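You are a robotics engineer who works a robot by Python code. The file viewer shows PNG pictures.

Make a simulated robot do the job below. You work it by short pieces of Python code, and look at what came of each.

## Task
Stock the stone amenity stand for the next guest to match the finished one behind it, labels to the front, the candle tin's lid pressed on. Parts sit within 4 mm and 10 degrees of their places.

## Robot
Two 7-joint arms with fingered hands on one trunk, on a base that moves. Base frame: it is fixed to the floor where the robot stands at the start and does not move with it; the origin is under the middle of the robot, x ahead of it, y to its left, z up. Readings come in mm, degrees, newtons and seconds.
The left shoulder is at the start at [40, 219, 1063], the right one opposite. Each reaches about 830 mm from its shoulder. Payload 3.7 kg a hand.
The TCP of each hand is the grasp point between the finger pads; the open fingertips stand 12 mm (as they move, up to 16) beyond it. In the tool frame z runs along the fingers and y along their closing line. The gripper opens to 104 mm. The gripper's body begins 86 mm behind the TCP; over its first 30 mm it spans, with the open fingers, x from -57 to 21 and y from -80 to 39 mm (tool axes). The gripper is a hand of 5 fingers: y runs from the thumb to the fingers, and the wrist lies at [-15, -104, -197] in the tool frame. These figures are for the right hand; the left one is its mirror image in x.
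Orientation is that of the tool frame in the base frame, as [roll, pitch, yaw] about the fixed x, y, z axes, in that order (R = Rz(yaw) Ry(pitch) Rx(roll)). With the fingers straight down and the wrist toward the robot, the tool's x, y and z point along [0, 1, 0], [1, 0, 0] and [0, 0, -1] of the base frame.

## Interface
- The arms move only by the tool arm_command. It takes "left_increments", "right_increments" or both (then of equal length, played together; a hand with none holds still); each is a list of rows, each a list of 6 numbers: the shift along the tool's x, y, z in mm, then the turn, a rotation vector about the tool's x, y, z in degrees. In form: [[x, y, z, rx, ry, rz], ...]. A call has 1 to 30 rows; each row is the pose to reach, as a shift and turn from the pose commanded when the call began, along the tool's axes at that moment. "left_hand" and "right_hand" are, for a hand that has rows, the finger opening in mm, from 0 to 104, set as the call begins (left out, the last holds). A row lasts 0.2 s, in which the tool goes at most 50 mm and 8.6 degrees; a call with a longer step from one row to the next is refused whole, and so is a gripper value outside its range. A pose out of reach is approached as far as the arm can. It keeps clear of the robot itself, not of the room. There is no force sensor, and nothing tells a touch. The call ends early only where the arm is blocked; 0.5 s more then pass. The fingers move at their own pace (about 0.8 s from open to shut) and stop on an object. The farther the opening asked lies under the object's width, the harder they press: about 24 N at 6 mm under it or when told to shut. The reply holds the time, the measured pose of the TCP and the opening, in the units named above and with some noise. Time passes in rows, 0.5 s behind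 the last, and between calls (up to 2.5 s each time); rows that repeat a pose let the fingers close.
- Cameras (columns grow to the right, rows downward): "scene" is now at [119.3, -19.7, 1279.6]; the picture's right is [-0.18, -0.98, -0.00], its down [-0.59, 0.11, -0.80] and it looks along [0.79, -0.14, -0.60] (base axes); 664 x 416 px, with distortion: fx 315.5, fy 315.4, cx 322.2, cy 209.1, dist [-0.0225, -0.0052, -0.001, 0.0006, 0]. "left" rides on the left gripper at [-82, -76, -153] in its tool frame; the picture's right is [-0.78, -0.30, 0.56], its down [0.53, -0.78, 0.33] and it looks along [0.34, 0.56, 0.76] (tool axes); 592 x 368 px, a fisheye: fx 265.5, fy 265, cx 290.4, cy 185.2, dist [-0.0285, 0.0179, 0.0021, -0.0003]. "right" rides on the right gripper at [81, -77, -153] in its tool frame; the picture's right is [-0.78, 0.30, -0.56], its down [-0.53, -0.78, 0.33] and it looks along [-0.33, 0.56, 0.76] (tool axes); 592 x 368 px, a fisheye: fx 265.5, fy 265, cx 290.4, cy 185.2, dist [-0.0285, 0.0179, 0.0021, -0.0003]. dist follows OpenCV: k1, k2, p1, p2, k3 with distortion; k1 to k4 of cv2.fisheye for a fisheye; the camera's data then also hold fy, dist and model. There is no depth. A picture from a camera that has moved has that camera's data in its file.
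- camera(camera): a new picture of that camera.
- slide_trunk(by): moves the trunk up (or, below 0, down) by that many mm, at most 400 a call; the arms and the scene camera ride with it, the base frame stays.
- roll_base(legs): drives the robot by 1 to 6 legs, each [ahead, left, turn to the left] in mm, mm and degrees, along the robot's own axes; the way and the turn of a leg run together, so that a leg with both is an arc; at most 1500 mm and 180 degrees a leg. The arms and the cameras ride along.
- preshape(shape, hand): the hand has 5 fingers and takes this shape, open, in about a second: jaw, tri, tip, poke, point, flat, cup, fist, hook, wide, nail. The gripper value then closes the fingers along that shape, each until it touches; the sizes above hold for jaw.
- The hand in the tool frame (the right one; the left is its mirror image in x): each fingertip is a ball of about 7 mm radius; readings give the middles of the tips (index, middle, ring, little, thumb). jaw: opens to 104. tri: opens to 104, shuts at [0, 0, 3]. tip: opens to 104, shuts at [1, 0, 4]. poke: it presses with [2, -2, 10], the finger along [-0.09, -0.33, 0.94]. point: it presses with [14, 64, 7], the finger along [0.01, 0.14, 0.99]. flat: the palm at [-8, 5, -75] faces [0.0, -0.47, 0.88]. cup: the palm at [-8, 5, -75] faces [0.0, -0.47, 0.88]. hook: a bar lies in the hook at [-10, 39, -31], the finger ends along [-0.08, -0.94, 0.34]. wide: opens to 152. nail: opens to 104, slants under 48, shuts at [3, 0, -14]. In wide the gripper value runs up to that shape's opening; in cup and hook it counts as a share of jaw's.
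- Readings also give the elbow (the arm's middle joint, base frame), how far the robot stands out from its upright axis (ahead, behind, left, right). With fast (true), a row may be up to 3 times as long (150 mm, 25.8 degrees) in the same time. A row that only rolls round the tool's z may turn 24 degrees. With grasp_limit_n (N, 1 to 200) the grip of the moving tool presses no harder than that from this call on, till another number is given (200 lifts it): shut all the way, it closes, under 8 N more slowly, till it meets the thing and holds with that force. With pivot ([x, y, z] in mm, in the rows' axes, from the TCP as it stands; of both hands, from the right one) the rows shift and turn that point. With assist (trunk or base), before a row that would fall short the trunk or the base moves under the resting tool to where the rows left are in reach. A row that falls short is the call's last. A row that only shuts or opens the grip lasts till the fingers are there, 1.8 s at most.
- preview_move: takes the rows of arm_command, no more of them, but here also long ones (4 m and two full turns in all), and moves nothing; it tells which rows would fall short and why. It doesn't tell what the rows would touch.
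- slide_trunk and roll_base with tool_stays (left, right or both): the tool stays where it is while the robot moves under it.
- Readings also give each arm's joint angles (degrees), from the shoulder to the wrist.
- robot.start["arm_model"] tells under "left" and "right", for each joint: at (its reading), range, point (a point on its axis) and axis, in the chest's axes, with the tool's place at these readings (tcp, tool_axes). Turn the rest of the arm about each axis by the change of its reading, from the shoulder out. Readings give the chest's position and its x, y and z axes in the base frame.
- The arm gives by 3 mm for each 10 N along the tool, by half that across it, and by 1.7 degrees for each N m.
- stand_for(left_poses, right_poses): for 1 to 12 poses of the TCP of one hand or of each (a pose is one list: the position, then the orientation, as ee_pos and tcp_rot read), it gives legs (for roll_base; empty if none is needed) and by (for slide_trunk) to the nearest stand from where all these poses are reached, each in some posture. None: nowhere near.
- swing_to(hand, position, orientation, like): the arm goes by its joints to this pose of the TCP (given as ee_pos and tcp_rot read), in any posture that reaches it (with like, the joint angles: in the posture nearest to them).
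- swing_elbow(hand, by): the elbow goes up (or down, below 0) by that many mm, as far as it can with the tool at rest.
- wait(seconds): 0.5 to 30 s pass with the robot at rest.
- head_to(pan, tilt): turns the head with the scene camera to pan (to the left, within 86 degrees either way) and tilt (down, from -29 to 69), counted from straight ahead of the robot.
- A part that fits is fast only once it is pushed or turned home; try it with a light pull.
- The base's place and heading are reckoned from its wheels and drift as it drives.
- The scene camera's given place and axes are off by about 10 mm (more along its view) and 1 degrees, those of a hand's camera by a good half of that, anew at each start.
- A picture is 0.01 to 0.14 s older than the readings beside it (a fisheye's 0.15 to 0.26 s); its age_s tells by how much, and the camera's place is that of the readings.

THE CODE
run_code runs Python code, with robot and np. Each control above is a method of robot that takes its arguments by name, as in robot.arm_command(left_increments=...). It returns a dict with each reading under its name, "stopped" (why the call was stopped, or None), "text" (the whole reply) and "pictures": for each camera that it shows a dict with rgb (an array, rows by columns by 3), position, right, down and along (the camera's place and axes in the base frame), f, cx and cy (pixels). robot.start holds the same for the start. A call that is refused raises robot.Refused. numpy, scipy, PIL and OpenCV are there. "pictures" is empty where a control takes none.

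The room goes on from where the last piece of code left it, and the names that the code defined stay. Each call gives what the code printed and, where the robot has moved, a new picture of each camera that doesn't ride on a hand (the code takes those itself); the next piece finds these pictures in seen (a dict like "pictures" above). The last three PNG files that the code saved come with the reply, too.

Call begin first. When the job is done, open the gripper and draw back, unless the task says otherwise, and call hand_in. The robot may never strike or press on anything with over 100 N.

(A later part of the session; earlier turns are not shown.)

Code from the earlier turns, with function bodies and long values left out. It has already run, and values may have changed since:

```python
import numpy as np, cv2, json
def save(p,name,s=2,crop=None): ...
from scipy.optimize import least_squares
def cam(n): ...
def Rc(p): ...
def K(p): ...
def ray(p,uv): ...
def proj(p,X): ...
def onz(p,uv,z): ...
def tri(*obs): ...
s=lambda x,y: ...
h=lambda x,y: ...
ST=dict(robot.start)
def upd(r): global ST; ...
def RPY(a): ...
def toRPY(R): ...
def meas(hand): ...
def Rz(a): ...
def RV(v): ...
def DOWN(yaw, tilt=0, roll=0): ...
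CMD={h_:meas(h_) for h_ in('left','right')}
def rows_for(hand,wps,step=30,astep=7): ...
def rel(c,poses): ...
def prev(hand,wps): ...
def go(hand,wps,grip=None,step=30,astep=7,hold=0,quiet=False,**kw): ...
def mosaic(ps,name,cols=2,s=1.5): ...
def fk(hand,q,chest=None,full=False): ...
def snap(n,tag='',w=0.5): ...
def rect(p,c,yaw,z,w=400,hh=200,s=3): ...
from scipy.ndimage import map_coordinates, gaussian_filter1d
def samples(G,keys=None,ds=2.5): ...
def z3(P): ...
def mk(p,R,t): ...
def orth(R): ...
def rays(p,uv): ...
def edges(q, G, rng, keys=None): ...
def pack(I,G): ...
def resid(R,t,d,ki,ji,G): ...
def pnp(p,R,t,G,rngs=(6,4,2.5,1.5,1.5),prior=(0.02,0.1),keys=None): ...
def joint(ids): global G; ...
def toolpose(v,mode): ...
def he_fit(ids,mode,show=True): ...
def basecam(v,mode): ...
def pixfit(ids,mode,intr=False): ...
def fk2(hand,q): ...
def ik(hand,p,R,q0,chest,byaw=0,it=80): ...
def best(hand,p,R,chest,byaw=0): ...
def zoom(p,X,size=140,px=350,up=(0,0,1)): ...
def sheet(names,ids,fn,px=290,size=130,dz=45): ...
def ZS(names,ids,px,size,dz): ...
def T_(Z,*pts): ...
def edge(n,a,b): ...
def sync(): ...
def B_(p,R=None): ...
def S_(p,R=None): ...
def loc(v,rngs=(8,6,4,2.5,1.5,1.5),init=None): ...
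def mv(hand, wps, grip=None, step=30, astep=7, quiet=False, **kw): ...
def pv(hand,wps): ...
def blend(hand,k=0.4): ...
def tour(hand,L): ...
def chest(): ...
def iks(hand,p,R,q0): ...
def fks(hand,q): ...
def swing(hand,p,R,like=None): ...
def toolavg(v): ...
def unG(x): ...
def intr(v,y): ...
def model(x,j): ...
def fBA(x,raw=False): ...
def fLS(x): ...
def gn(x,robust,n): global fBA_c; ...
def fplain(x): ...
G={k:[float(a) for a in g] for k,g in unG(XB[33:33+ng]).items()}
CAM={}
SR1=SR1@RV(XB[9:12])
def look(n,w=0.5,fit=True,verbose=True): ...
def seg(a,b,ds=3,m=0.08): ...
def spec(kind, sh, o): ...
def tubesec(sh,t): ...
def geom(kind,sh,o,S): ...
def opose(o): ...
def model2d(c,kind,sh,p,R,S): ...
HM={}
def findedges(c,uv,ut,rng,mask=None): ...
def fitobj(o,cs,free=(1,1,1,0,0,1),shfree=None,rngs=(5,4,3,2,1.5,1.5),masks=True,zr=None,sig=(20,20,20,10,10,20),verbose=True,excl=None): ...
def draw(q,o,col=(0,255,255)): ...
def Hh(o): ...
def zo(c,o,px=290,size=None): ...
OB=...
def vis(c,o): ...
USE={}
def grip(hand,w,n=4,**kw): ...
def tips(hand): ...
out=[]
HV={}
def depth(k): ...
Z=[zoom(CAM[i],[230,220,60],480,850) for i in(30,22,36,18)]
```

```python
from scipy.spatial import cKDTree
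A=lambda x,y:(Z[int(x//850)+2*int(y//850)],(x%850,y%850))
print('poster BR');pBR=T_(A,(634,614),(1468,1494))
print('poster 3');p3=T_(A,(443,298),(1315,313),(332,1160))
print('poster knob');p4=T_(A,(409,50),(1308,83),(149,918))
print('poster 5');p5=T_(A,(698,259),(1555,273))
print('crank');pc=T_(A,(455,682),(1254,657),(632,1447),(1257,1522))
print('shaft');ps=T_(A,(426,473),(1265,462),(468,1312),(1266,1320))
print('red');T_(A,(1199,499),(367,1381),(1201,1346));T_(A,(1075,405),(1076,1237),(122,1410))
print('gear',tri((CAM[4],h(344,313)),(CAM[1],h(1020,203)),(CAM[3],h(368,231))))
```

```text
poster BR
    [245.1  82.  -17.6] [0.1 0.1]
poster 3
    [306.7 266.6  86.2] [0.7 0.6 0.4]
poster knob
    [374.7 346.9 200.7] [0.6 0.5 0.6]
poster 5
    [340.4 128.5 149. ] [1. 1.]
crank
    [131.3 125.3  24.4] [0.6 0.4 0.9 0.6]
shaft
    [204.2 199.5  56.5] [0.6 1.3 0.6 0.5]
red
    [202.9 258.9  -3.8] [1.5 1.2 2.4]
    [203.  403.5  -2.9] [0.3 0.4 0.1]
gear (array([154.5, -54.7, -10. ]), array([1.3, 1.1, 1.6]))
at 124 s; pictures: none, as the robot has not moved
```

```python
def boxpts(lo,hi,d=5):
    g=[np.linspace(a,b,max(2,int((b-a)/d)+1)) for a,b in zip(lo,hi)]; o=[]
    for ax in range(3):
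        for v in(lo[ax],hi[ax]):
            gg=list(g); gg[ax]=np.array([v]); o.append(np.stack(np.meshgrid(*gg),-1).reshape(-1,3))
    return np.vstack(o)
def cylpts(c,r,z0,z1):
    a=np.linspace(0,2*np.pi,30); return np.array([[c[0]+rr*np.cos(t),c[1]+rr*np.sin(t),z] for t in a for rr,z in[(r,z) for z in np.linspace(z0,z1,max(2,int((z1-z0)/4)))]+[(r/2,z1)]])
def objpts(o):
    s_=o['sh']
    if o['kind']=='box': P=boxpts([-s_[0],-s_[1],0],[s_[0],s_[1],s_[2]],4)
    elif o['kind']=='cyl': P=cylpts((0,0),s_[0],0,s_[1])
    else:
        P=[cylpts((0,0),s_[0],0,16)]
        for t in np.linspace(0,1,26):
            ex,ey,z=tubesec(s_,t); a=np.linspace(0,2*np.pi,24); P.append(np.c_[ex*np.cos(a),ey*np.sin(a),z+0*a])
        P=np.vstack(P)
    return P@o['R'].T+o['p']
yy,zz=np.meshgrid(np.arange(80,490,6),np.arange(-25,260,5))
FIX={'poster':np.c_[(245+(zz+18)*.585).ravel(),yy.ravel(),zz.ravel()],'shelf':boxpts([292,-340,45],[430,23,62]),'refstand':boxpts([305,-318,60],[420,2,88]),'refboxes':boxpts([324,-250,88],[352,-62,150]),'reftubes':boxpts([380,-240,88],[404,-62,198]),'refroll':cylpts((371,-31),20,88,163),'reftin':cylpts((372,-282),26,88,130),
'sill':boxpts([400,-295,205],[470,520,260],10),'counter':boxpts([-125,-700,120],[440,-372,165],8),'cabinet':boxpts([-100,-420,-25],[440,-388,125],8),'appliance':boxpts([110,-800,160],[440,-470,520],15),
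'crank':cylpts((131,125),11,-25,27),'shaft':cylpts((204,199),8,-25,60),'redbar':boxpts([185,178,-25],[222,420,0]),'gear':cylpts((154,-55),23,-25,-5),'plate':boxpts([-45,170,-25],[45,390,30],8),'stand':boxpts([-57.5,-159,-25],[57.5,159,0],4)}
FT={k:cKDTree(v) for k,v in FIX.items()}
def handspheres(hand,w):
    S=[]
    def cap(a,b,r0,r1):
        a=np.array(a,float);b=np.array(b,float)
        for t in np.linspace(0,1,max(2,int(np.linalg.norm(b-a)/5))): S.append(np.r_[a+(b-a)*t,r0+(r1-r0)*t])
    y=w/2+7; k=31+w*0.26
    for x in(9,-9): cap([x,y,4],[x,(y+k)/2+2,-12],7.5,8.5); cap([x,(y+k)/2+2,-12],[x,k,-35],8.5,9.5); cap([x,k,-35],[x,26,-88],9.5,14)
    cap([0,-y,3],[0,-y-8,-20],7.5,9); cap([0,-y-8,-20],[3,-42-w*.1,-55],9,14); cap([3,-42-w*.1,-55],[-2,-52,-100],14,22)
    for x in(-26,-46): cap([x,-8,-55],[x,32,-50],10,11); cap([x,32,-50],[x,24,-95],11,13)
    for x in(-37,0): cap([x,15,-105],[x*.6-6,-60,-125],22,26)
    cap([-15,-55,-135],[-15,-104,-197],45,50); S.append([-15,-104,-197,65]); cap([81,-77,-160],[81,-80,-175],32,32); cap([81,-80,-175],[20,-100,-190],15,15)
    S=np.array(S)
    if hand=='left': S[:,0]*=-1
    return S
def clear(hand,p,R,w,skip=(),objs=None,n=3):
    S=handspheres(hand,w); X=S[:,:3]@R.T+p; T=dict(FT); T.update({k:cKDTree(objpts(o)) for k,o in (objs or OB).items()})
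    d={k:float((t.query(X)[0]-S[:,3]).min().round(0)) for k,t in T.items() if k not in skip}
    return sorted(d.items(),key=lambda a:a[1])[:n]
for k in('green','blue','orange','pink','yellow'):
    o=OB[k]; top=o['p'][2]+o['sh'][1]; o['p'][2]=-24.7; o['sh']=np.array([12.5,119,17.9,11.4,2.2,16])
OB['roll']['p'][2]=-24; OB['roll']['sh'][1]=83.5
SLOT={'grey':'s2','white':'s3','tan':'s1','orange':'t1','green':'t2','blue':'t3','pink':'t4','roll':'roll','tin':'tin'}
def yawof(o): return toRPY(o['R'])[2]
sim={k:dict(o) for k,o in OB.items()}
for k,hand,w,dz,yaw,pyaw in[('tin','left',64,20,0,-20),('grey','right',38,13,None,0),('blue','right',28,18,None,0),('white','right',32,11,None,0),('green','right',28,18,None,0),('orange','right',28,18,None,0),('lid','right',64,0,20,0),('pink','right',28,18,None,0),('tan','right',28,14,None,0),('roll','right',52,12,60,60),('roll','right',52,12,85,60),('roll','right',52,12,0,0)]:
    o=OB[k]; yaw=yawof(o) if yaw is None else yaw; p=o['p']+[0,0,Hh(o)-dz]
    print(k,'pick',clear(hand,p,DOWN(yaw),w,[k],sim))
    if k=='lid': p=np.array([8.5,-124,33.])
    else: g=G[SLOT[k]]; sim[k]=dict(o,p=np.array([g[0],g[1],-12.]),R=np.eye(3)); p=sim[k]['p']+[0,0,Hh(o)-dz]
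    print('      place',clear(hand,p,DOWN(pyaw),w,[k,'tin'] if k=='lid' else [k],sim))
```

```text
tin pick [('redbar', 5.0), ('plate', 26.0), ('poster', 65.0)]
      place [('stand', -2.0), ('grey', 45.0), ('green', 57.0)]
grey pick [('stand', 24.0), ('tin', 34.0), ('counter', 50.0)]
      place [('stand', 13.0), ('tin', 61.0), ('tan', 129.0)]
blue pick [('counter', 1.0), ('cabinet', 16.0), ('white', 83.0)]
      place [('grey', 51.0), ('stand', 78.0), ('tin', 93.0)]
white pick [('yellow', 12.0), ('counter', 25.0), ('orange', 32.0)]
      place [('stand', 6.0), ('tin', 20.0), ('blue', 23.0)]
green pick [('orange', 86.0), ('stand', 89.0), ('tin', 93.0)]
      place [('blue', 21.0), ('grey', 51.0), ('stand', 78.0)]
orange pick [('yellow', 21.0), ('counter', 31.0), ('cabinet', 47.0)]
      place [('green', 21.0), ('blue', 35.0), ('grey', 67.0)]
lid pick [('shelf', 13.0), ('refstand', 27.0), ('refboxes', 50.0)]
      place [('stand', 22.0), ('white', 29.0), ('blue', 68.0)]
pink pick [('tan', 25.0), ('shaft', 44.0), ('crank', 53.0)]
      place [('blue', 21.0), ('white', 59.0), ('grey', 60.0)]
tan pick [('crank', 19.0), ('roll', 45.0), ('green', 61.0)]
      place [('orange', 10.0), ('green', 18.0), ('grey', 25.0)]
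roll pick [('refstand', 3.0), ('shelf', 16.0), ('poster', 37.0)]
      place [('orange', 6.0), ('tan', 9.0), ('plate', 20.0)]
roll pick [('refstand', 10.0), ('shelf', 26.0), ('refboxes', 33.0)]
      place [('orange', 6.0), ('tan', 9.0), ('plate', 20.0)]
roll pick [('shelf', -0.0), ('refstand', 7.0), ('refboxes', 42.0)]
      place [('orange', -7.0), ('green', 24.0), ('tan', 27.0)]
at 124 s; pictures: none, as the robot has not moved
```

```python
Z=[zoom(CAM[i],[-30,-370,110],330,800) for i in(25,23,4,32)]
mosaic(Z,'a.png',2,1)
o=OB['roll']
for hand in('right','left'):
    for yaw in(-90,-75,-60,-45,-30,30,45,60,75,90):
        p=o['p']+[0,0,Hh(o)-10]; b=best(hand,B_(p),SR1@DOWN(yaw),chest()) 
        print(hand,yaw,clear(hand,p,DOWN(yaw),50,['roll']),iks(hand,p,DOWN(yaw),[80,40,-80,110,60,-80,60])[1:3])
```

```text
right -90 [('poster', 14.0), ('shelf', 31.0), ('refstand', 43.0)] (np.float64(60.1), np.float64(7.0))
right -75 [('shelf', 21.0), ('refstand', 32.0), ('poster', 34.0)] (np.float64(41.2), np.float64(7.0))
right -60 [('shelf', 12.0), ('refstand', 22.0), ('tan', 43.0)] (np.float64(19.6), np.float64(1.0))
right -45 [('shelf', 5.0), ('refstand', 15.0), ('tan', 39.0)] (np.float64(0.0), np.float64(7.0))
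right -30 [('shelf', 1.0), ('refstand', 9.0), ('tan', 40.0)] (np.float64(0.0), np.float64(19.0))
right 30 [('shelf', 1.0), ('refstand', 5.0), ('poster', 41.0)] (np.float64(0.0), np.float64(34.0))
right 45 [('refstand', 2.0), ('shelf', 6.0), ('poster', 37.0)] (np.float64(0.0), np.float64(31.0))
right 60 [('refstand', 4.0), ('shelf', 16.0), ('poster', 39.0)] (np.float64(0.0), np.float64(18.0))
right 75 [('refstand', 9.0), ('shelf', 26.0), ('poster', 37.0)] (np.float64(18.2), np.float64(17.0))
right 90 [('refstand', 12.0), ('shelf', 28.0), ('refboxes', 30.0)] (np.float64(41.0), np.float64(15.0))
left -90 [('refstand', 8.0), ('shelf', 27.0), ('refboxes', 38.0)] (np.float64(55.5), np.float64(2.0))
left -75 [('refstand', 3.0), ('shelf', 21.0), ('refboxes', 45.0)] (np.float64(37.7), np.float64(0.0))
left -60 [('refstand', 2.0), ('shelf', 12.0), ('tan', 43.0)] (np.float64(16.2), np.float64(14.0))
left -45 [('shelf', 5.0), ('refstand', 8.0), ('tan', 39.0)] (np.float64(0.0), np.float64(15.0))
left -30 [('shelf', 1.0), ('refstand', 9.0), ('tan', 40.0)] (np.float64(0.0), np.float64(19.0))
left 30 [('shelf', 1.0), ('refstand', 16.0), ('poster', 41.0)] (np.float64(21.6), np.float64(0.0))
left 45 [('shelf', 6.0), ('refstand', 27.0), ('poster', 37.0)] (np.float64(71.4), np.float64(0.0))
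left 60 [('shelf', 16.0), ('refstand', 38.0), ('poster', 39.0)] (np.float64(80.0), np.float64(0.0))
left 75 [('shelf', 26.0), ('refboxes', 32.0), ('poster', 37.0)] (np.float64(126.2), np.float64(6.0))
left 90 [('reftubes', 25.0), ('refboxes', 28.0), ('refroll', 30.0)] (np.float64(136.4), np.float64(6.0))
at 124 s; pictures: a.png
```

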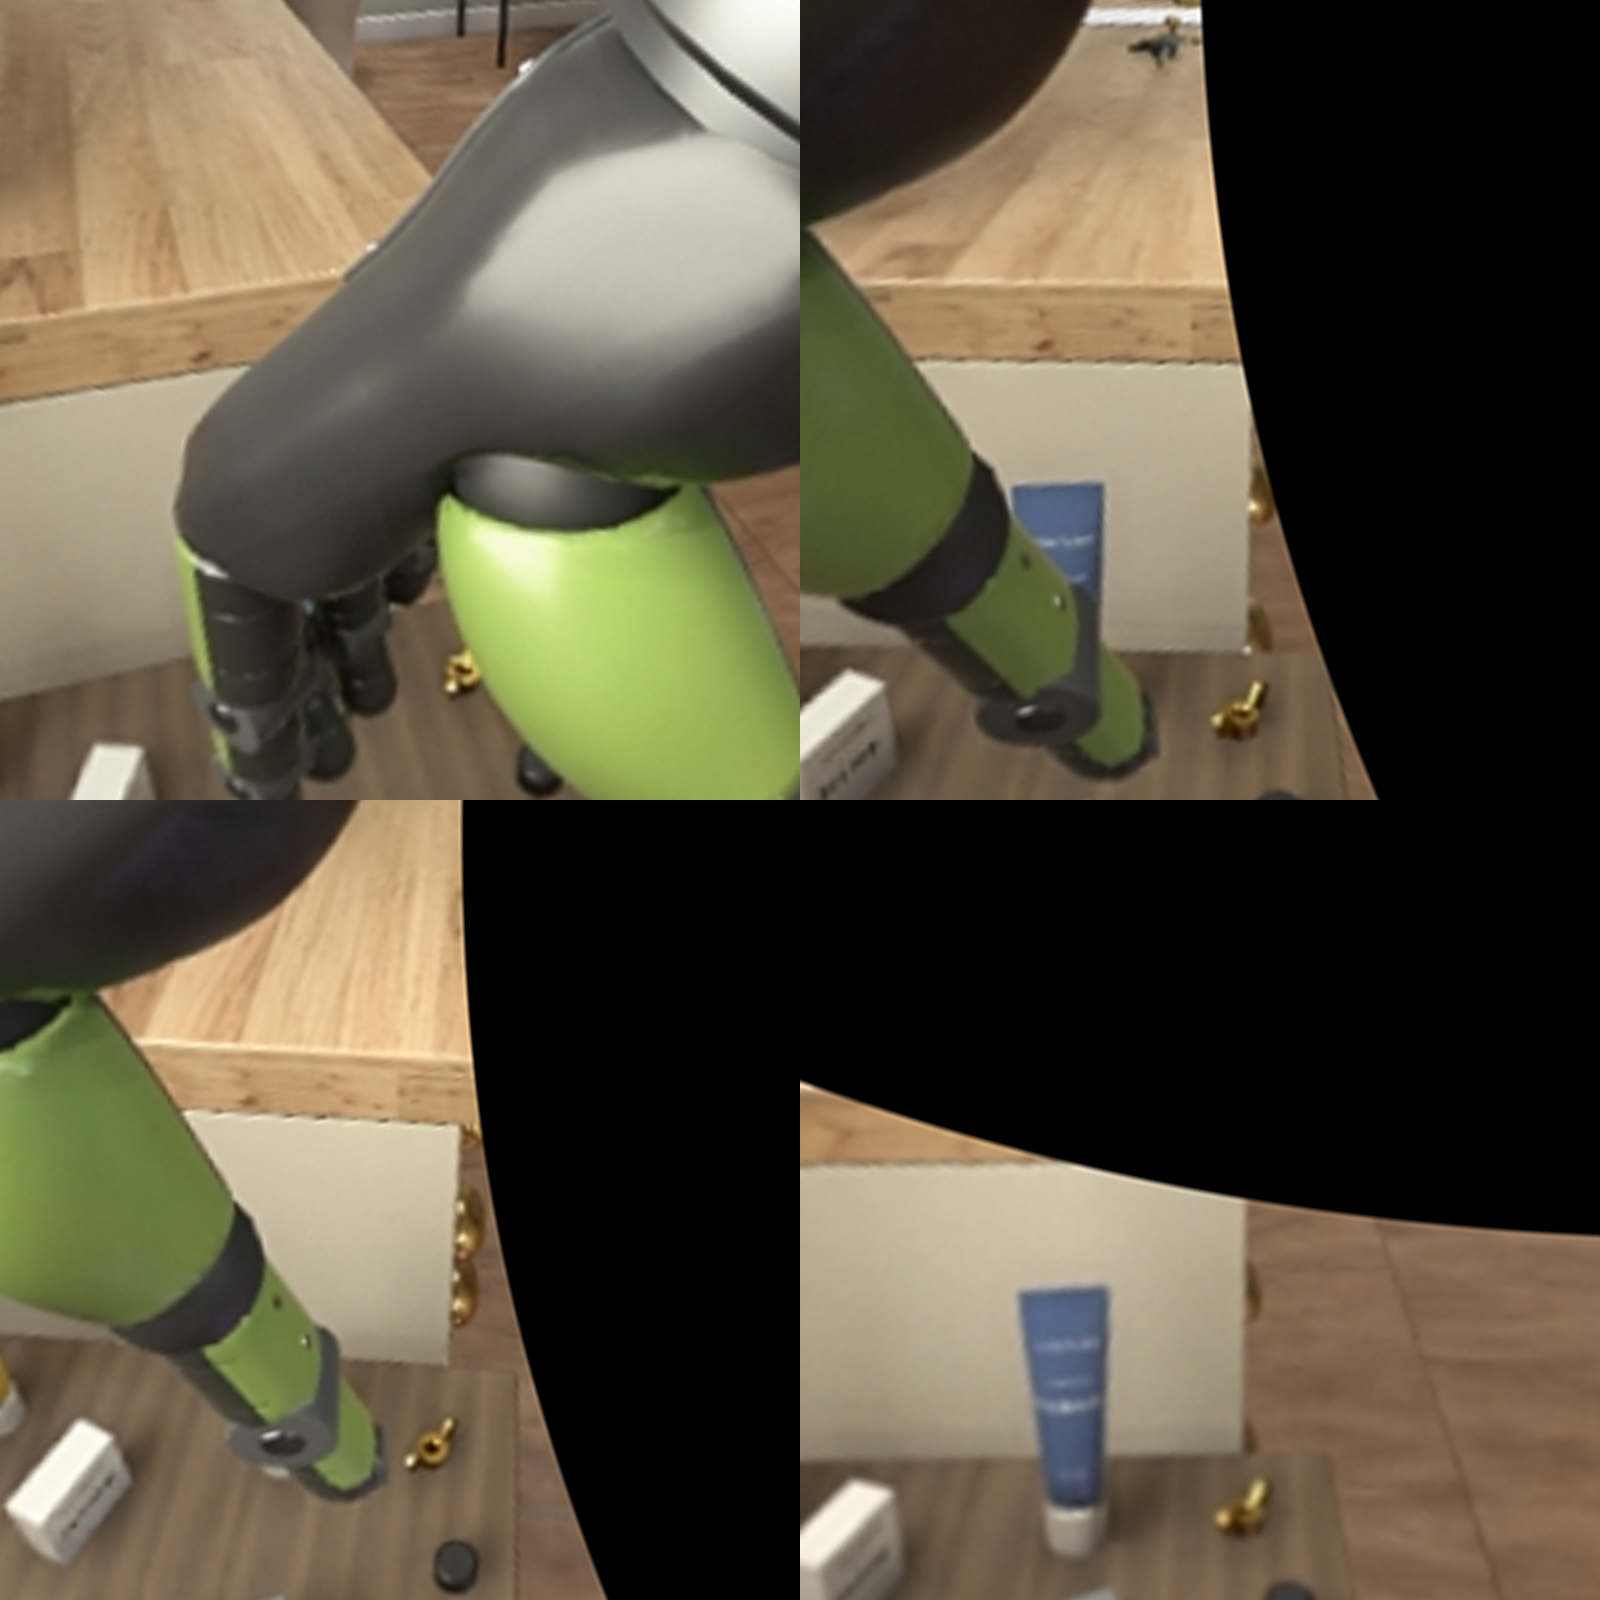

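```python
A=lambda x,y:(Z[int(x//800)+2*int(y//800)],(x%800,y%800))
def lineyz(pts):
    def f(x):
        r=[]
        for p in pts:
            o,d=ray(*A(*p)); u=np.array([1,x[2],0.]); n=np.cross(u,d); n/=np.linalg.norm(n); r.append(n@(o-[0,x[0],x[1]]))
        return np.r_[r,x[2]*100]
    s_=least_squares(f,[-380,150,0]); print(s_.x,s_.fun)
lineyz([(20,322),(300,279),(900,282),(1200,286),(180,1044),(450,1054)])
lineyz([(20,402),(220,368),(950,360),(1200,363),(200,1111),(440,1123),(820,1163),(1030,1162)])
print(tri(A(1246,652),A(446,1364),A(1242,1452)))
o=OB['roll']
for yaw in(45,60,70,80):
    for rl in(-20,-12,12):
        p=o['p']+[0,0,Hh(o)-12]; R=DOWN(yaw,0,rl); print(yaw,rl,R[:,2].round(2).tolist(),clear('right',p,R,50,['roll']),iks('right',p,R,[80,40,-80,110,60,-80,60])[1:3])
```

```text
[-427.8  140.4    0. ] [ 1.  -0.6 -0.6  0.3  0.5 -0.8  0.8]
[-424.3  104.1    0. ] [ 0.9 -0.3 -0.1  0.2  0.1 -0.4 -0.4  0.1  0.4]
(array([ -51.6, -383.7,  -28.3]), array([0.4, 1.6, 1.7]))
45 -20 [0.24, -0.24, -0.94] [('shelf', 10.0), ('refstand', 20.0), ('poster', 35.0)] (np.float64(0.0), np.float64(34.0))
45 -12 [0.15, -0.15, -0.98] [('shelf', 8.0), ('refstand', 12.0), ('poster', 36.0)] (np.float64(0.0), np.float64(34.0))
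45 12 [-0.15, 0.15, -0.98] [('refstand', -9.0), ('shelf', 2.0), ('refboxes', 25.0)] (np.float64(1.3), np.float64(6.0))
60 -20 [0.3, -0.17, -0.94] [('shelf', 17.0), ('refstand', 26.0), ('poster', 37.0)] (np.float64(0.0), np.float64(36.0))
60 -12 [0.18, -0.1, -0.98] [('refstand', 16.0), ('shelf', 17.0), ('poster', 38.0)] (np.float64(0.0), np.float64(33.0))
60 12 [-0.18, 0.1, -0.98] [('refstand', -9.0), ('shelf', 12.0), ('refboxes', 24.0)] (np.float64(23.2), np.float64(19.0))
70 -20 [0.32, -0.12, -0.94] [('shelf', 22.0), ('refstand', 30.0), ('poster', 38.0)] (np.float64(0.0), np.float64(35.0))
70 -12 [0.2, -0.07, -0.98] [('refstand', 21.0), ('shelf', 22.0), ('poster', 38.0)] (np.float64(0.0), np.float64(30.0))
70 12 [-0.2, 0.07, -0.98] [('refstand', -7.0), ('shelf', 14.0), ('refboxes', 19.0)] (np.float64(44.9), np.float64(0.0))
80 -20 [0.34, -0.06, -0.94] [('shelf', 28.0), ('refstand', 33.0), ('poster', 40.0)] (np.float64(0.0), np.float64(33.0))
80 -12 [0.2, -0.04, -0.98] [('refstand', 24.0), ('shelf', 28.0), ('poster', 39.0)] (np.float64(0.0), np.float64(23.0))
80 12 [-0.2, 0.04, -0.98] [('refstand', -5.0), ('refboxes', 10.0), ('shelf', 14.0)] (np.float64(59.3), np.float64(1.0))
at 124 s; pictures: none, as the robot has not moved
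```

```python
def fixcmd(c): CMD[c['name']]=B_(*c['tool'])
def see(n,**k):
    c=look(n,**k); fixcmd(c); return c
see('right'); mv('right',[([40,-230,230],DOWN(20))])
upd(robot.preshape(shape='tri',hand='left')); see('left')
o=OB['tin']; W=[([100,330,170],DOWN(-15)),(np.r_[o['p'][:2],90],DOWN(-15))]; print(pv('left',W+[(np.r_[o['p'][:2],7],DOWN(-15))]))
mv('left',W,grip=64); c=see('left'); c1=c
print(clear('left',np.r_[o['p'][:2],7],DOWN(-15),64,['tin']))
mosaic([c,zo(c,o,552)],'a.png',2,1.5)
```

```text
look right 49 tool [ 32.6 -67.7 197.9] yaw 0.1 corr [ 0.2 -0.2 -0.1  0.  -0.   0. ] n 531 med 0.07
right at [  37.7 -232.6  234.5] err [-2.3 -2.6  4.5] [-0.1 -0.1 -0.2] open 10.4 q [ 90.  76. -88. 122.  73. -59.  31.] el [-272. -482.  424.]
look left 50 tool [ 41.6 201.  202.2] yaw -59.7 corr [ 0.4  0.5  0.3 -0.   0.1  0. ] n 536 med 0.09
True
left at [126.7 365.6  88.7] err [-3.  -1.8 -1.3] [ 0.1 -0.1 -0.3] open 62.9 q [ 78.  63. -99.  93.  65. -35.  28.] el [-214.  536.  387.]
look left 51 tool [126.2 365.   88.2] yaw -15.3 corr [ 0.1 -0.4 -0.3  0.  -0.   0. ] n 35 med 0.10
[('redbar', 8.0), ('plate', 29.0), ('poster', 69.0)]
at 131 s; pictures: scene, a.png
```

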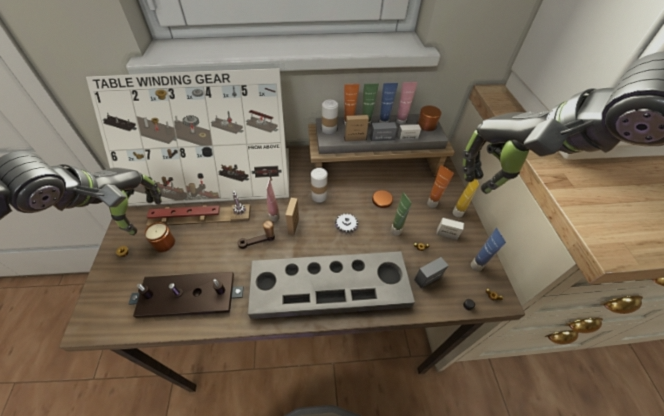

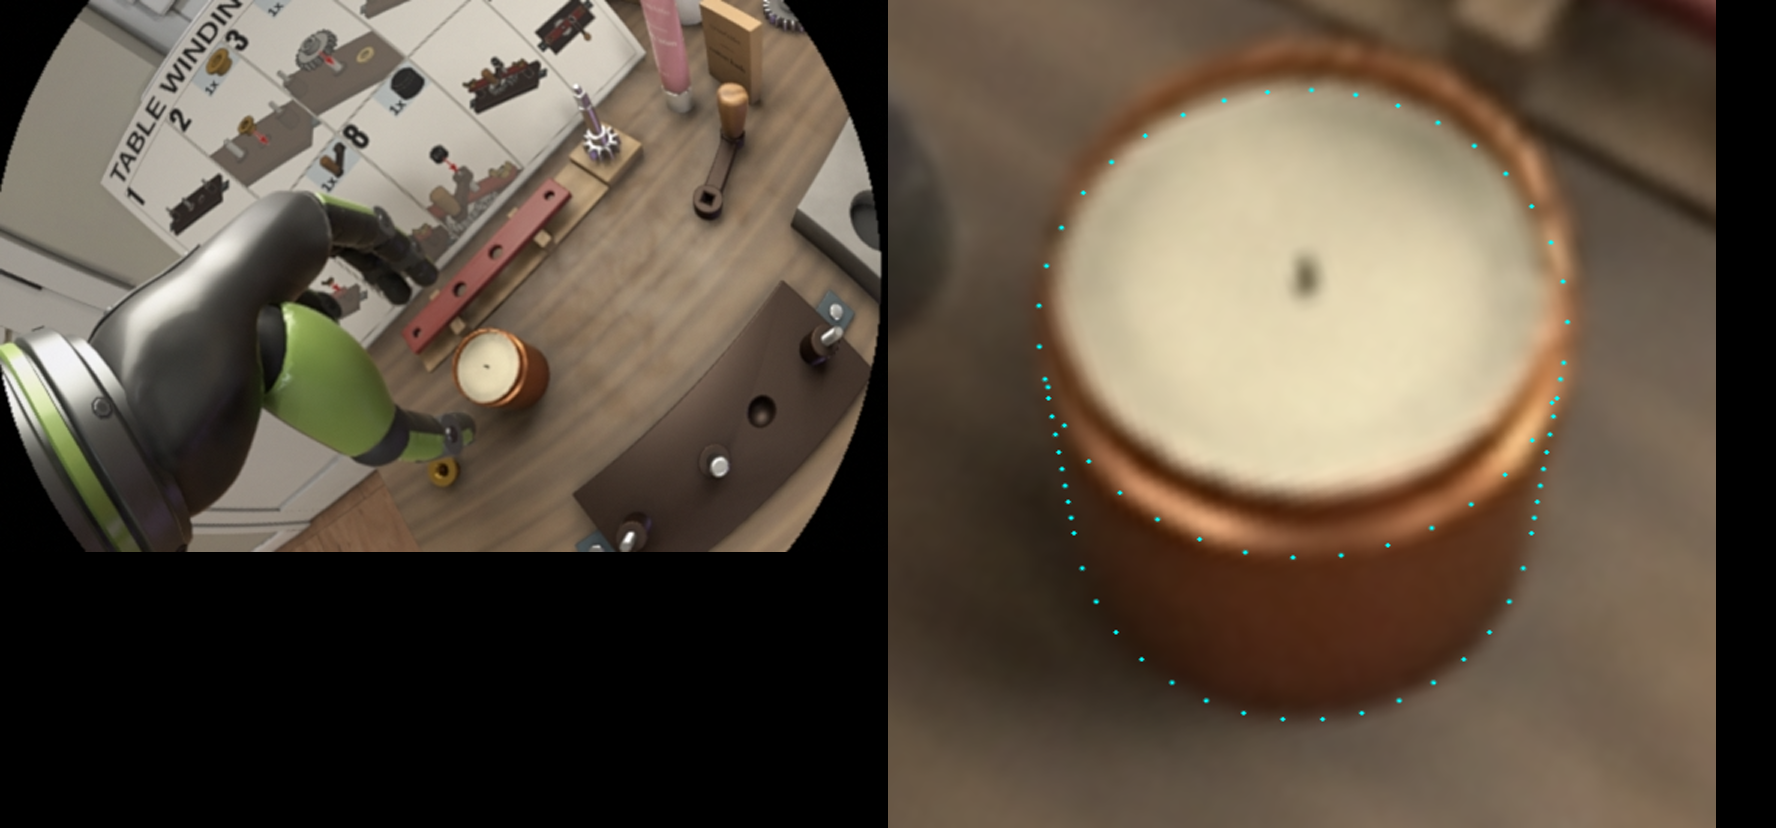

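```python
_geom=geom
def geom(kind,sh,o,S):
    P,T=_geom(kind,sh,o,S)
    if kind=='cyl' and len(sh)==4:
        m=S[0]=='top'; P[m,:2]*=sh[2]/sh[0]; P[m,2]=sh[3]
    return P,T
o=dict(OB['tin'],sh=[23.7,38,21.5,46]); c1['mask']=None
OB['tin']=o=fitobj(o,USE['tin']+[c1],(1,1,1,0,0,0),[1,0,1,1],rngs=(2,2,1.5,1.5))
mv('left',[(np.r_[o['p'][:2],40],DOWN(-15))],step=20); c=see('left'); c['mask']=None
o2=fitobj(o,[c],(1,1,0,0,0,0),rngs=(3,2,1.5))
mv('left',[(np.r_[o2['p'][:2],7],DOWN(-15))],step=10); c2=look('left'); c2['mask']=None
o3=fitobj(o,[c2],(1,1,0,0,0,0),rngs=(3,2,1.5)); print(o3['p']-c2['tool'][0])
mosaic([c,zo(c,o2,368),c2,zo(c2,o3,368)],'a.png',2,1.5)
```

```text
tin p [129.6 367.2 -25.1] rpy [0. 0. 0.] sh [23.5 38.  20.2 48.8] n 696 med 0.15 sd [0.1 0.1 0.2 0.1 0.1 0.2]
left at [132.6 367.3  38.6] err [ 3.   0.1 -1.4] [ 0.  -0.   0.2] open 62.9 q [  72.   59. -100.   87.   62.  -30.   29.] el [-204.  523.  365.]
look left 52 tool [132.  366.5  39.2] yaw -14.7 corr [0. 0. 0. 0. 0. 0.] n 7 med -1.00
tin p [130.  370.1 -25.1] rpy [0. 0. 0.] sh [23.5 38.  20.2 48.8] n 12 med 0.13 sd [0.3 0.5]
left at [129.1 372.1   8.5] err [-0.9  2.   1.5] [ 0.1  0.1 -0.2] open 62.9 q [  68.   57. -100.   82.   62.  -26.   28.] el [-200.  516.  352.]
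look left 53 tool [129.2 372.4   8.6] yaw -15.1 corr [0. 0. 0. 0. 0. 0.] n 0 med -1.00
tin p [129.4 366.7 -25.1] rpy [0. 0. 0.] sh [23.5 38.  20.2 48.8] n 10 med 0.08 sd [0.3 0.3]
[  0.2  -5.7 -33.7]
at 134 s; pictures: scene, a.png
```

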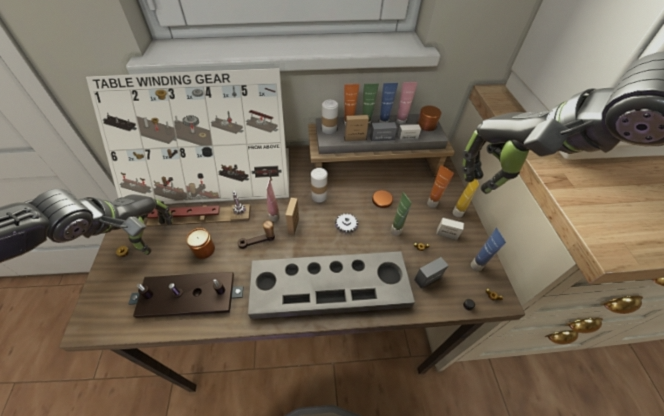

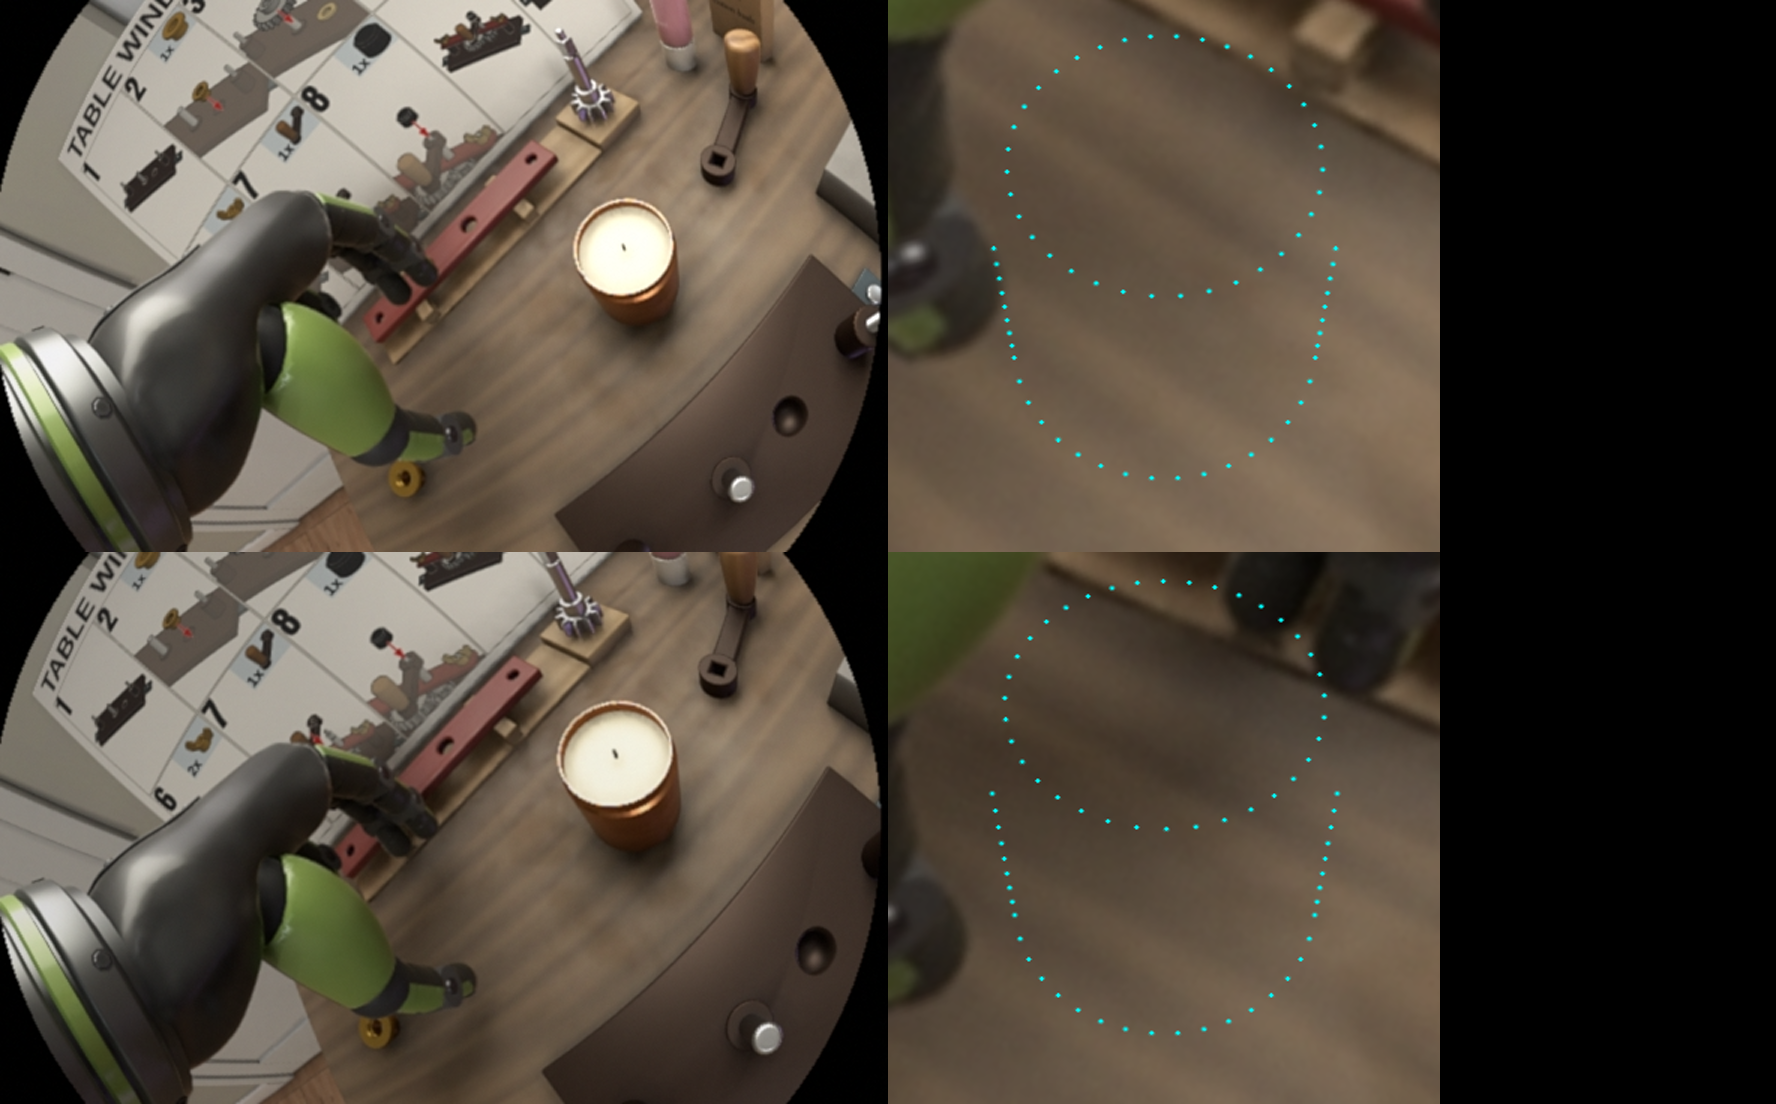

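```python
mv('left',[([129,371,70],DOWN(-15))],step=15); c3=see('left'); c3['mask']=None
X,e=tri((c,(625/1.5,251/1.5)),(c2,(616/1.5,(758-552)/1.5))); print(X,e); X=onz(c2,(616/1.5,(758-552)/1.5),23.7); print(X)
o=fitobj(dict(OB['tin'],p=np.r_[X[:2],-25]),[c,c2,c3],(1,1,1,0,0,0),[1,0,1,1],rngs=(4,3,2,1.5,1.5))
cr=see('right')
mosaic([c3,cr,zo(c3,o,368),zo(c2,o,368)],'a.png',2,1.5)
```

```text
left at [129.3 375.6  73. ] err [0.3 4.6 3. ] [ 0.2  0.  -0.1] open 62.9 q [ 74.  62. -97.  90.  66. -34.  25.] el [-216.  535.  380.]
look left 54 tool [129.2 374.9  72.3] yaw -15.1 corr [0. 0. 0. 0. 0. 0.] n 14 med -1.00
[110.4 271.4  10.3] [0.2 0.2]
[103.5 275.5  23.7]
tin p [110.7 271.3 -37.3] rpy [0. 0. 0.] sh [25.1 38.  22.3 49.6] n 191 med 0.21 sd [0.4 0.2 1.6 0.1 0.1 1.3]
look right 55 tool [  38.4 -233.3  233.6] yaw 19.7 corr [-0.1 -0.5 -0.4 -0.   0.1 -0.1] n 535 med 0.07
at 137 s; pictures: scene, a.png
```

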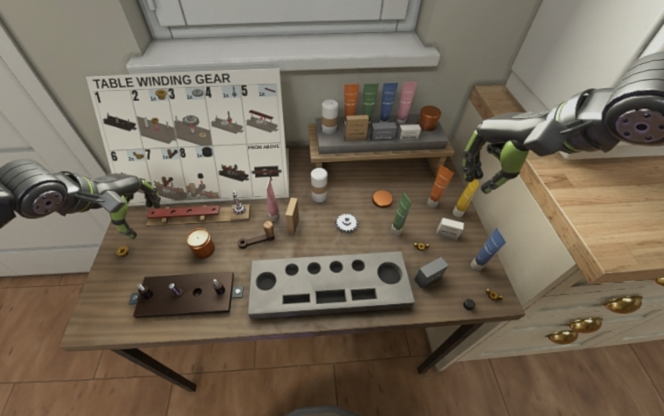

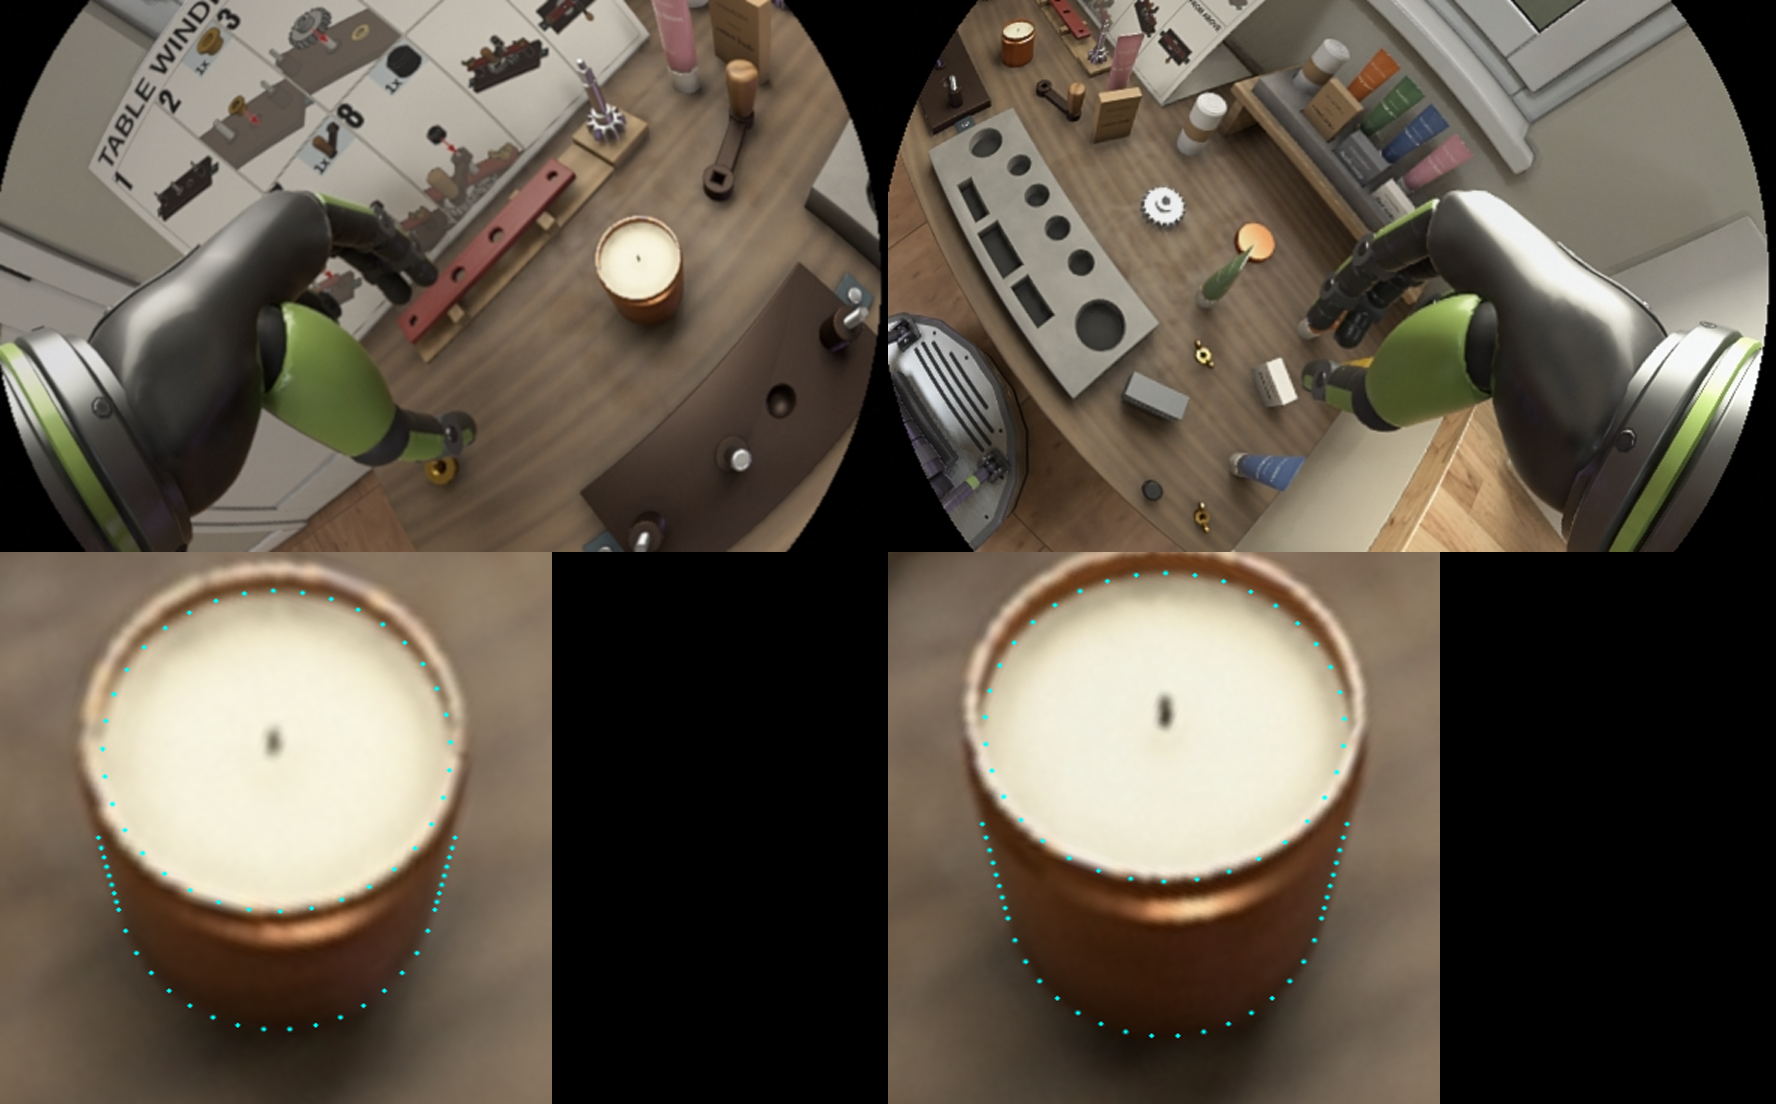

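```python
cr['mask']=None
o=fitobj(dict(OB['tin'],p=np.array([104.5,275,-25.])),[c,c2,c3,cr],(1,1,0,0,0,0),[1,0,1,1],rngs=(3,2,1.5,1.5)); OB['tin']=o
print(clear('left',np.r_[o['p'][:2],7],DOWN(-15),64,['tin']))
mv('left',[(np.r_[o['p'][:2],70],DOWN(-15))],step=25); c4=see('left'); c4['mask']=None
o2=fitobj(o,[c4],(1,1,0,0,0,0),rngs=(3,2,1.5))
o3=fitobj(o,[c,c2,c3,cr,c4],(1,1,1,0,0,0),[1,0,1,1],rngs=(2,1.5))
mosaic([c4,zo(c4,o2,368),zo(cr,o2,368),zo(c2,o2,368)],'a.png',2,1.5)
```

```text
tin p [106.6 273.6 -25. ] rpy [0. 0. 0.] sh [23.9 38.  21.1 45.6] n 260 med 0.22 sd [0.1 0.1 0.1 0.1 0.3]
[('plate', 6.0), ('redbar', 29.0), ('shaft', 58.0)]
left at [106.4 271.4  72.6] err [-0.2 -2.2  2.6] [ 0.2  0.  -0.1] open 62.9 q [ 74.  55. -97. 102.  47. -44.  51.] el [-186.  513.  364.]
look left 56 tool [106.6 271.9  72.3] yaw -15.3 corr [-0.4 -0.  -0.1 -0.1 -0.  -0.1] n 158 med 0.12
tin p [107.  273.4 -25. ] rpy [0. 0. 0.] sh [23.9 38.  21.1 45.6] n 66 med 0.16 sd [0.1 0.1]
tin p [106.8 273.4 -25.3] rpy [0. 0. 0.] sh [24.  38.  21.3 45.8] n 325 med 0.21 sd [0.1 0.1 0.3 0.1 0.1 0.4]
at 139 s; pictures: scene, a.png
```

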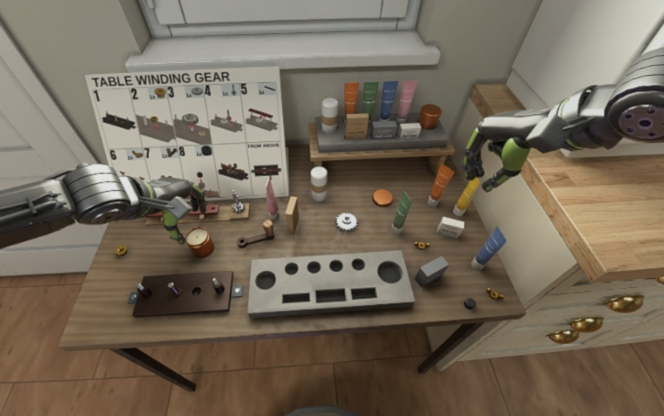

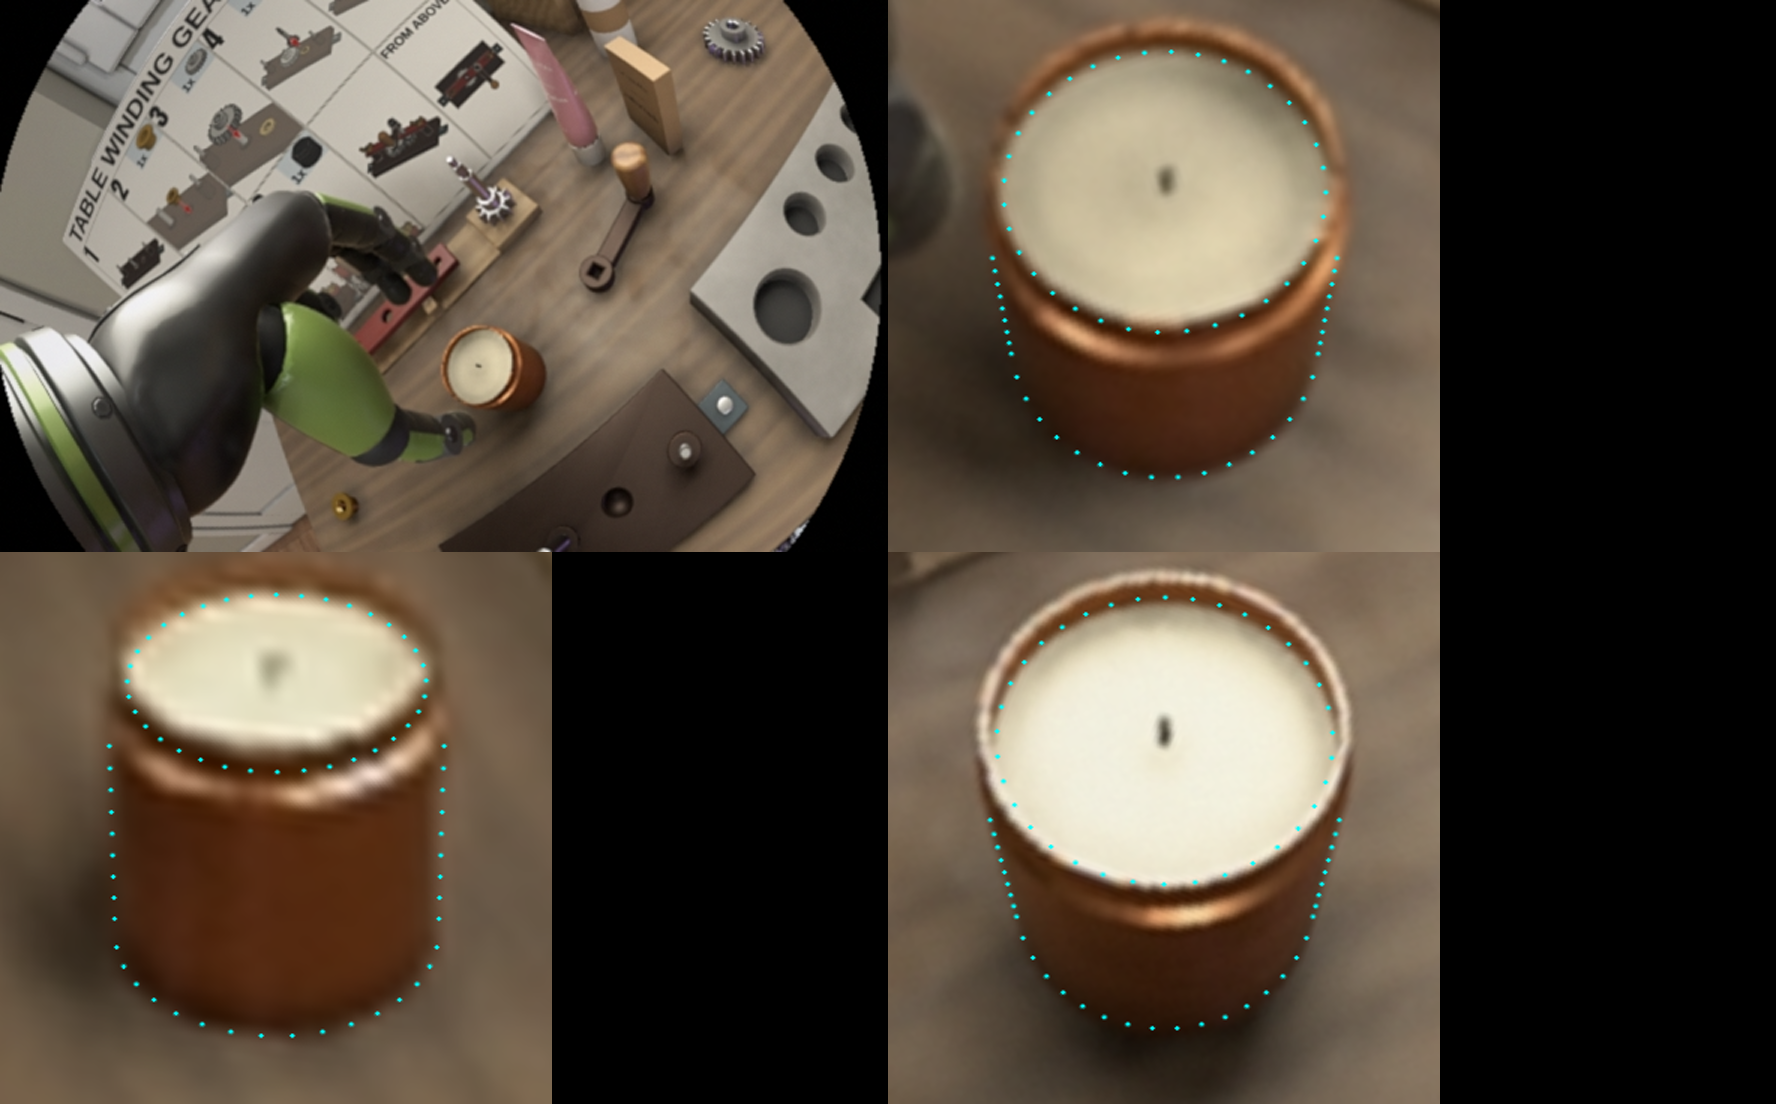

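```python
def refit(k,c,rngs=(3,2,1.5),verbose=True,minn=30,**kw):
    c['mask']=None; o=OB[k]
    try: o2=fitobj(o,[c],(1,1,0,0,0,0),rngs=rngs,verbose=False,**kw)
    except ValueError: print('NO EDGES',k); return None
    S=spec(o['kind'],o['sh'],o2['R'].T@(c['position']-o2['p'])); uv,ut,P=model2d(c,o['kind'],o['sh'],o2['p'],o2['R'],S); e,n,ok,w=findedges(c,uv,ut,1.5)
    good=(ok&(np.abs(((e-uv)*n).sum(1))<0.8)).sum()
    if verbose: print('  refit',k,'shift',o2['p']-o['p'],'good',good,'of',len(uv))
    return o2 if good>=minn else None
def descend(hand,k,R,heights,off=(0,0),use=True,minn=30):
    cs=[]; xy=OB[k]['p'][:2]
    for z in heights:
        if not mv(hand,[(np.r_[xy+off,z],R)],step=12,quiet=True): return None
        c=see(hand); cs.append(c); o2=refit(k,c,minn=minn)
        if o2 is None or np.linalg.norm(o2['p']-OB[k]['p'])>3: print('GUARD: part not where expected'); return cs,False
        if use: xy=(o2['p'][:2]+OB[k]['p'][:2])/2
        print('  part - tool',o2['p']-c['tool'][0])
    return cs,True
OB['tin']=o3
cs,ok=descend('left','tin',DOWN(-15),[42,20,7])
mosaic([cs[-1],zo(cs[-1],OB['tin'],368)],'a.png',2,1.5)
```

```text
look left 57 tool [106.2 273.   40.4] yaw -14.9 corr [ 0.5 -0.1  0.1 -0.  -0.1 -0. ] n 133 med 0.14
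  refit tin shift [0.3 0.1 0. ] good 48 of 70
  part - tool [  1.    0.6 -65.7]
look left 58 tool [106.8 273.7  20.1] yaw -14.9 corr [ 0.4 -0.3  0.6 -0.  -0.1 -0. ] n 110 med 0.17
  refit tin shift [-0.1  0.   0. ] good 50 of 70
  part - tool [ -0.1  -0.2 -45.4]
look left 59 tool [107.3 271.8   6.1] yaw -14.9 corr [-0.3 -0.5  0.3  0.   0.  -0.1] n 93 med 0.19
  refit tin shift [ 0.1 -1.1  0. ] good 50 of 70
  part - tool [ -0.4   0.6 -31.4]
at 143 s; pictures: scene, a.png
```

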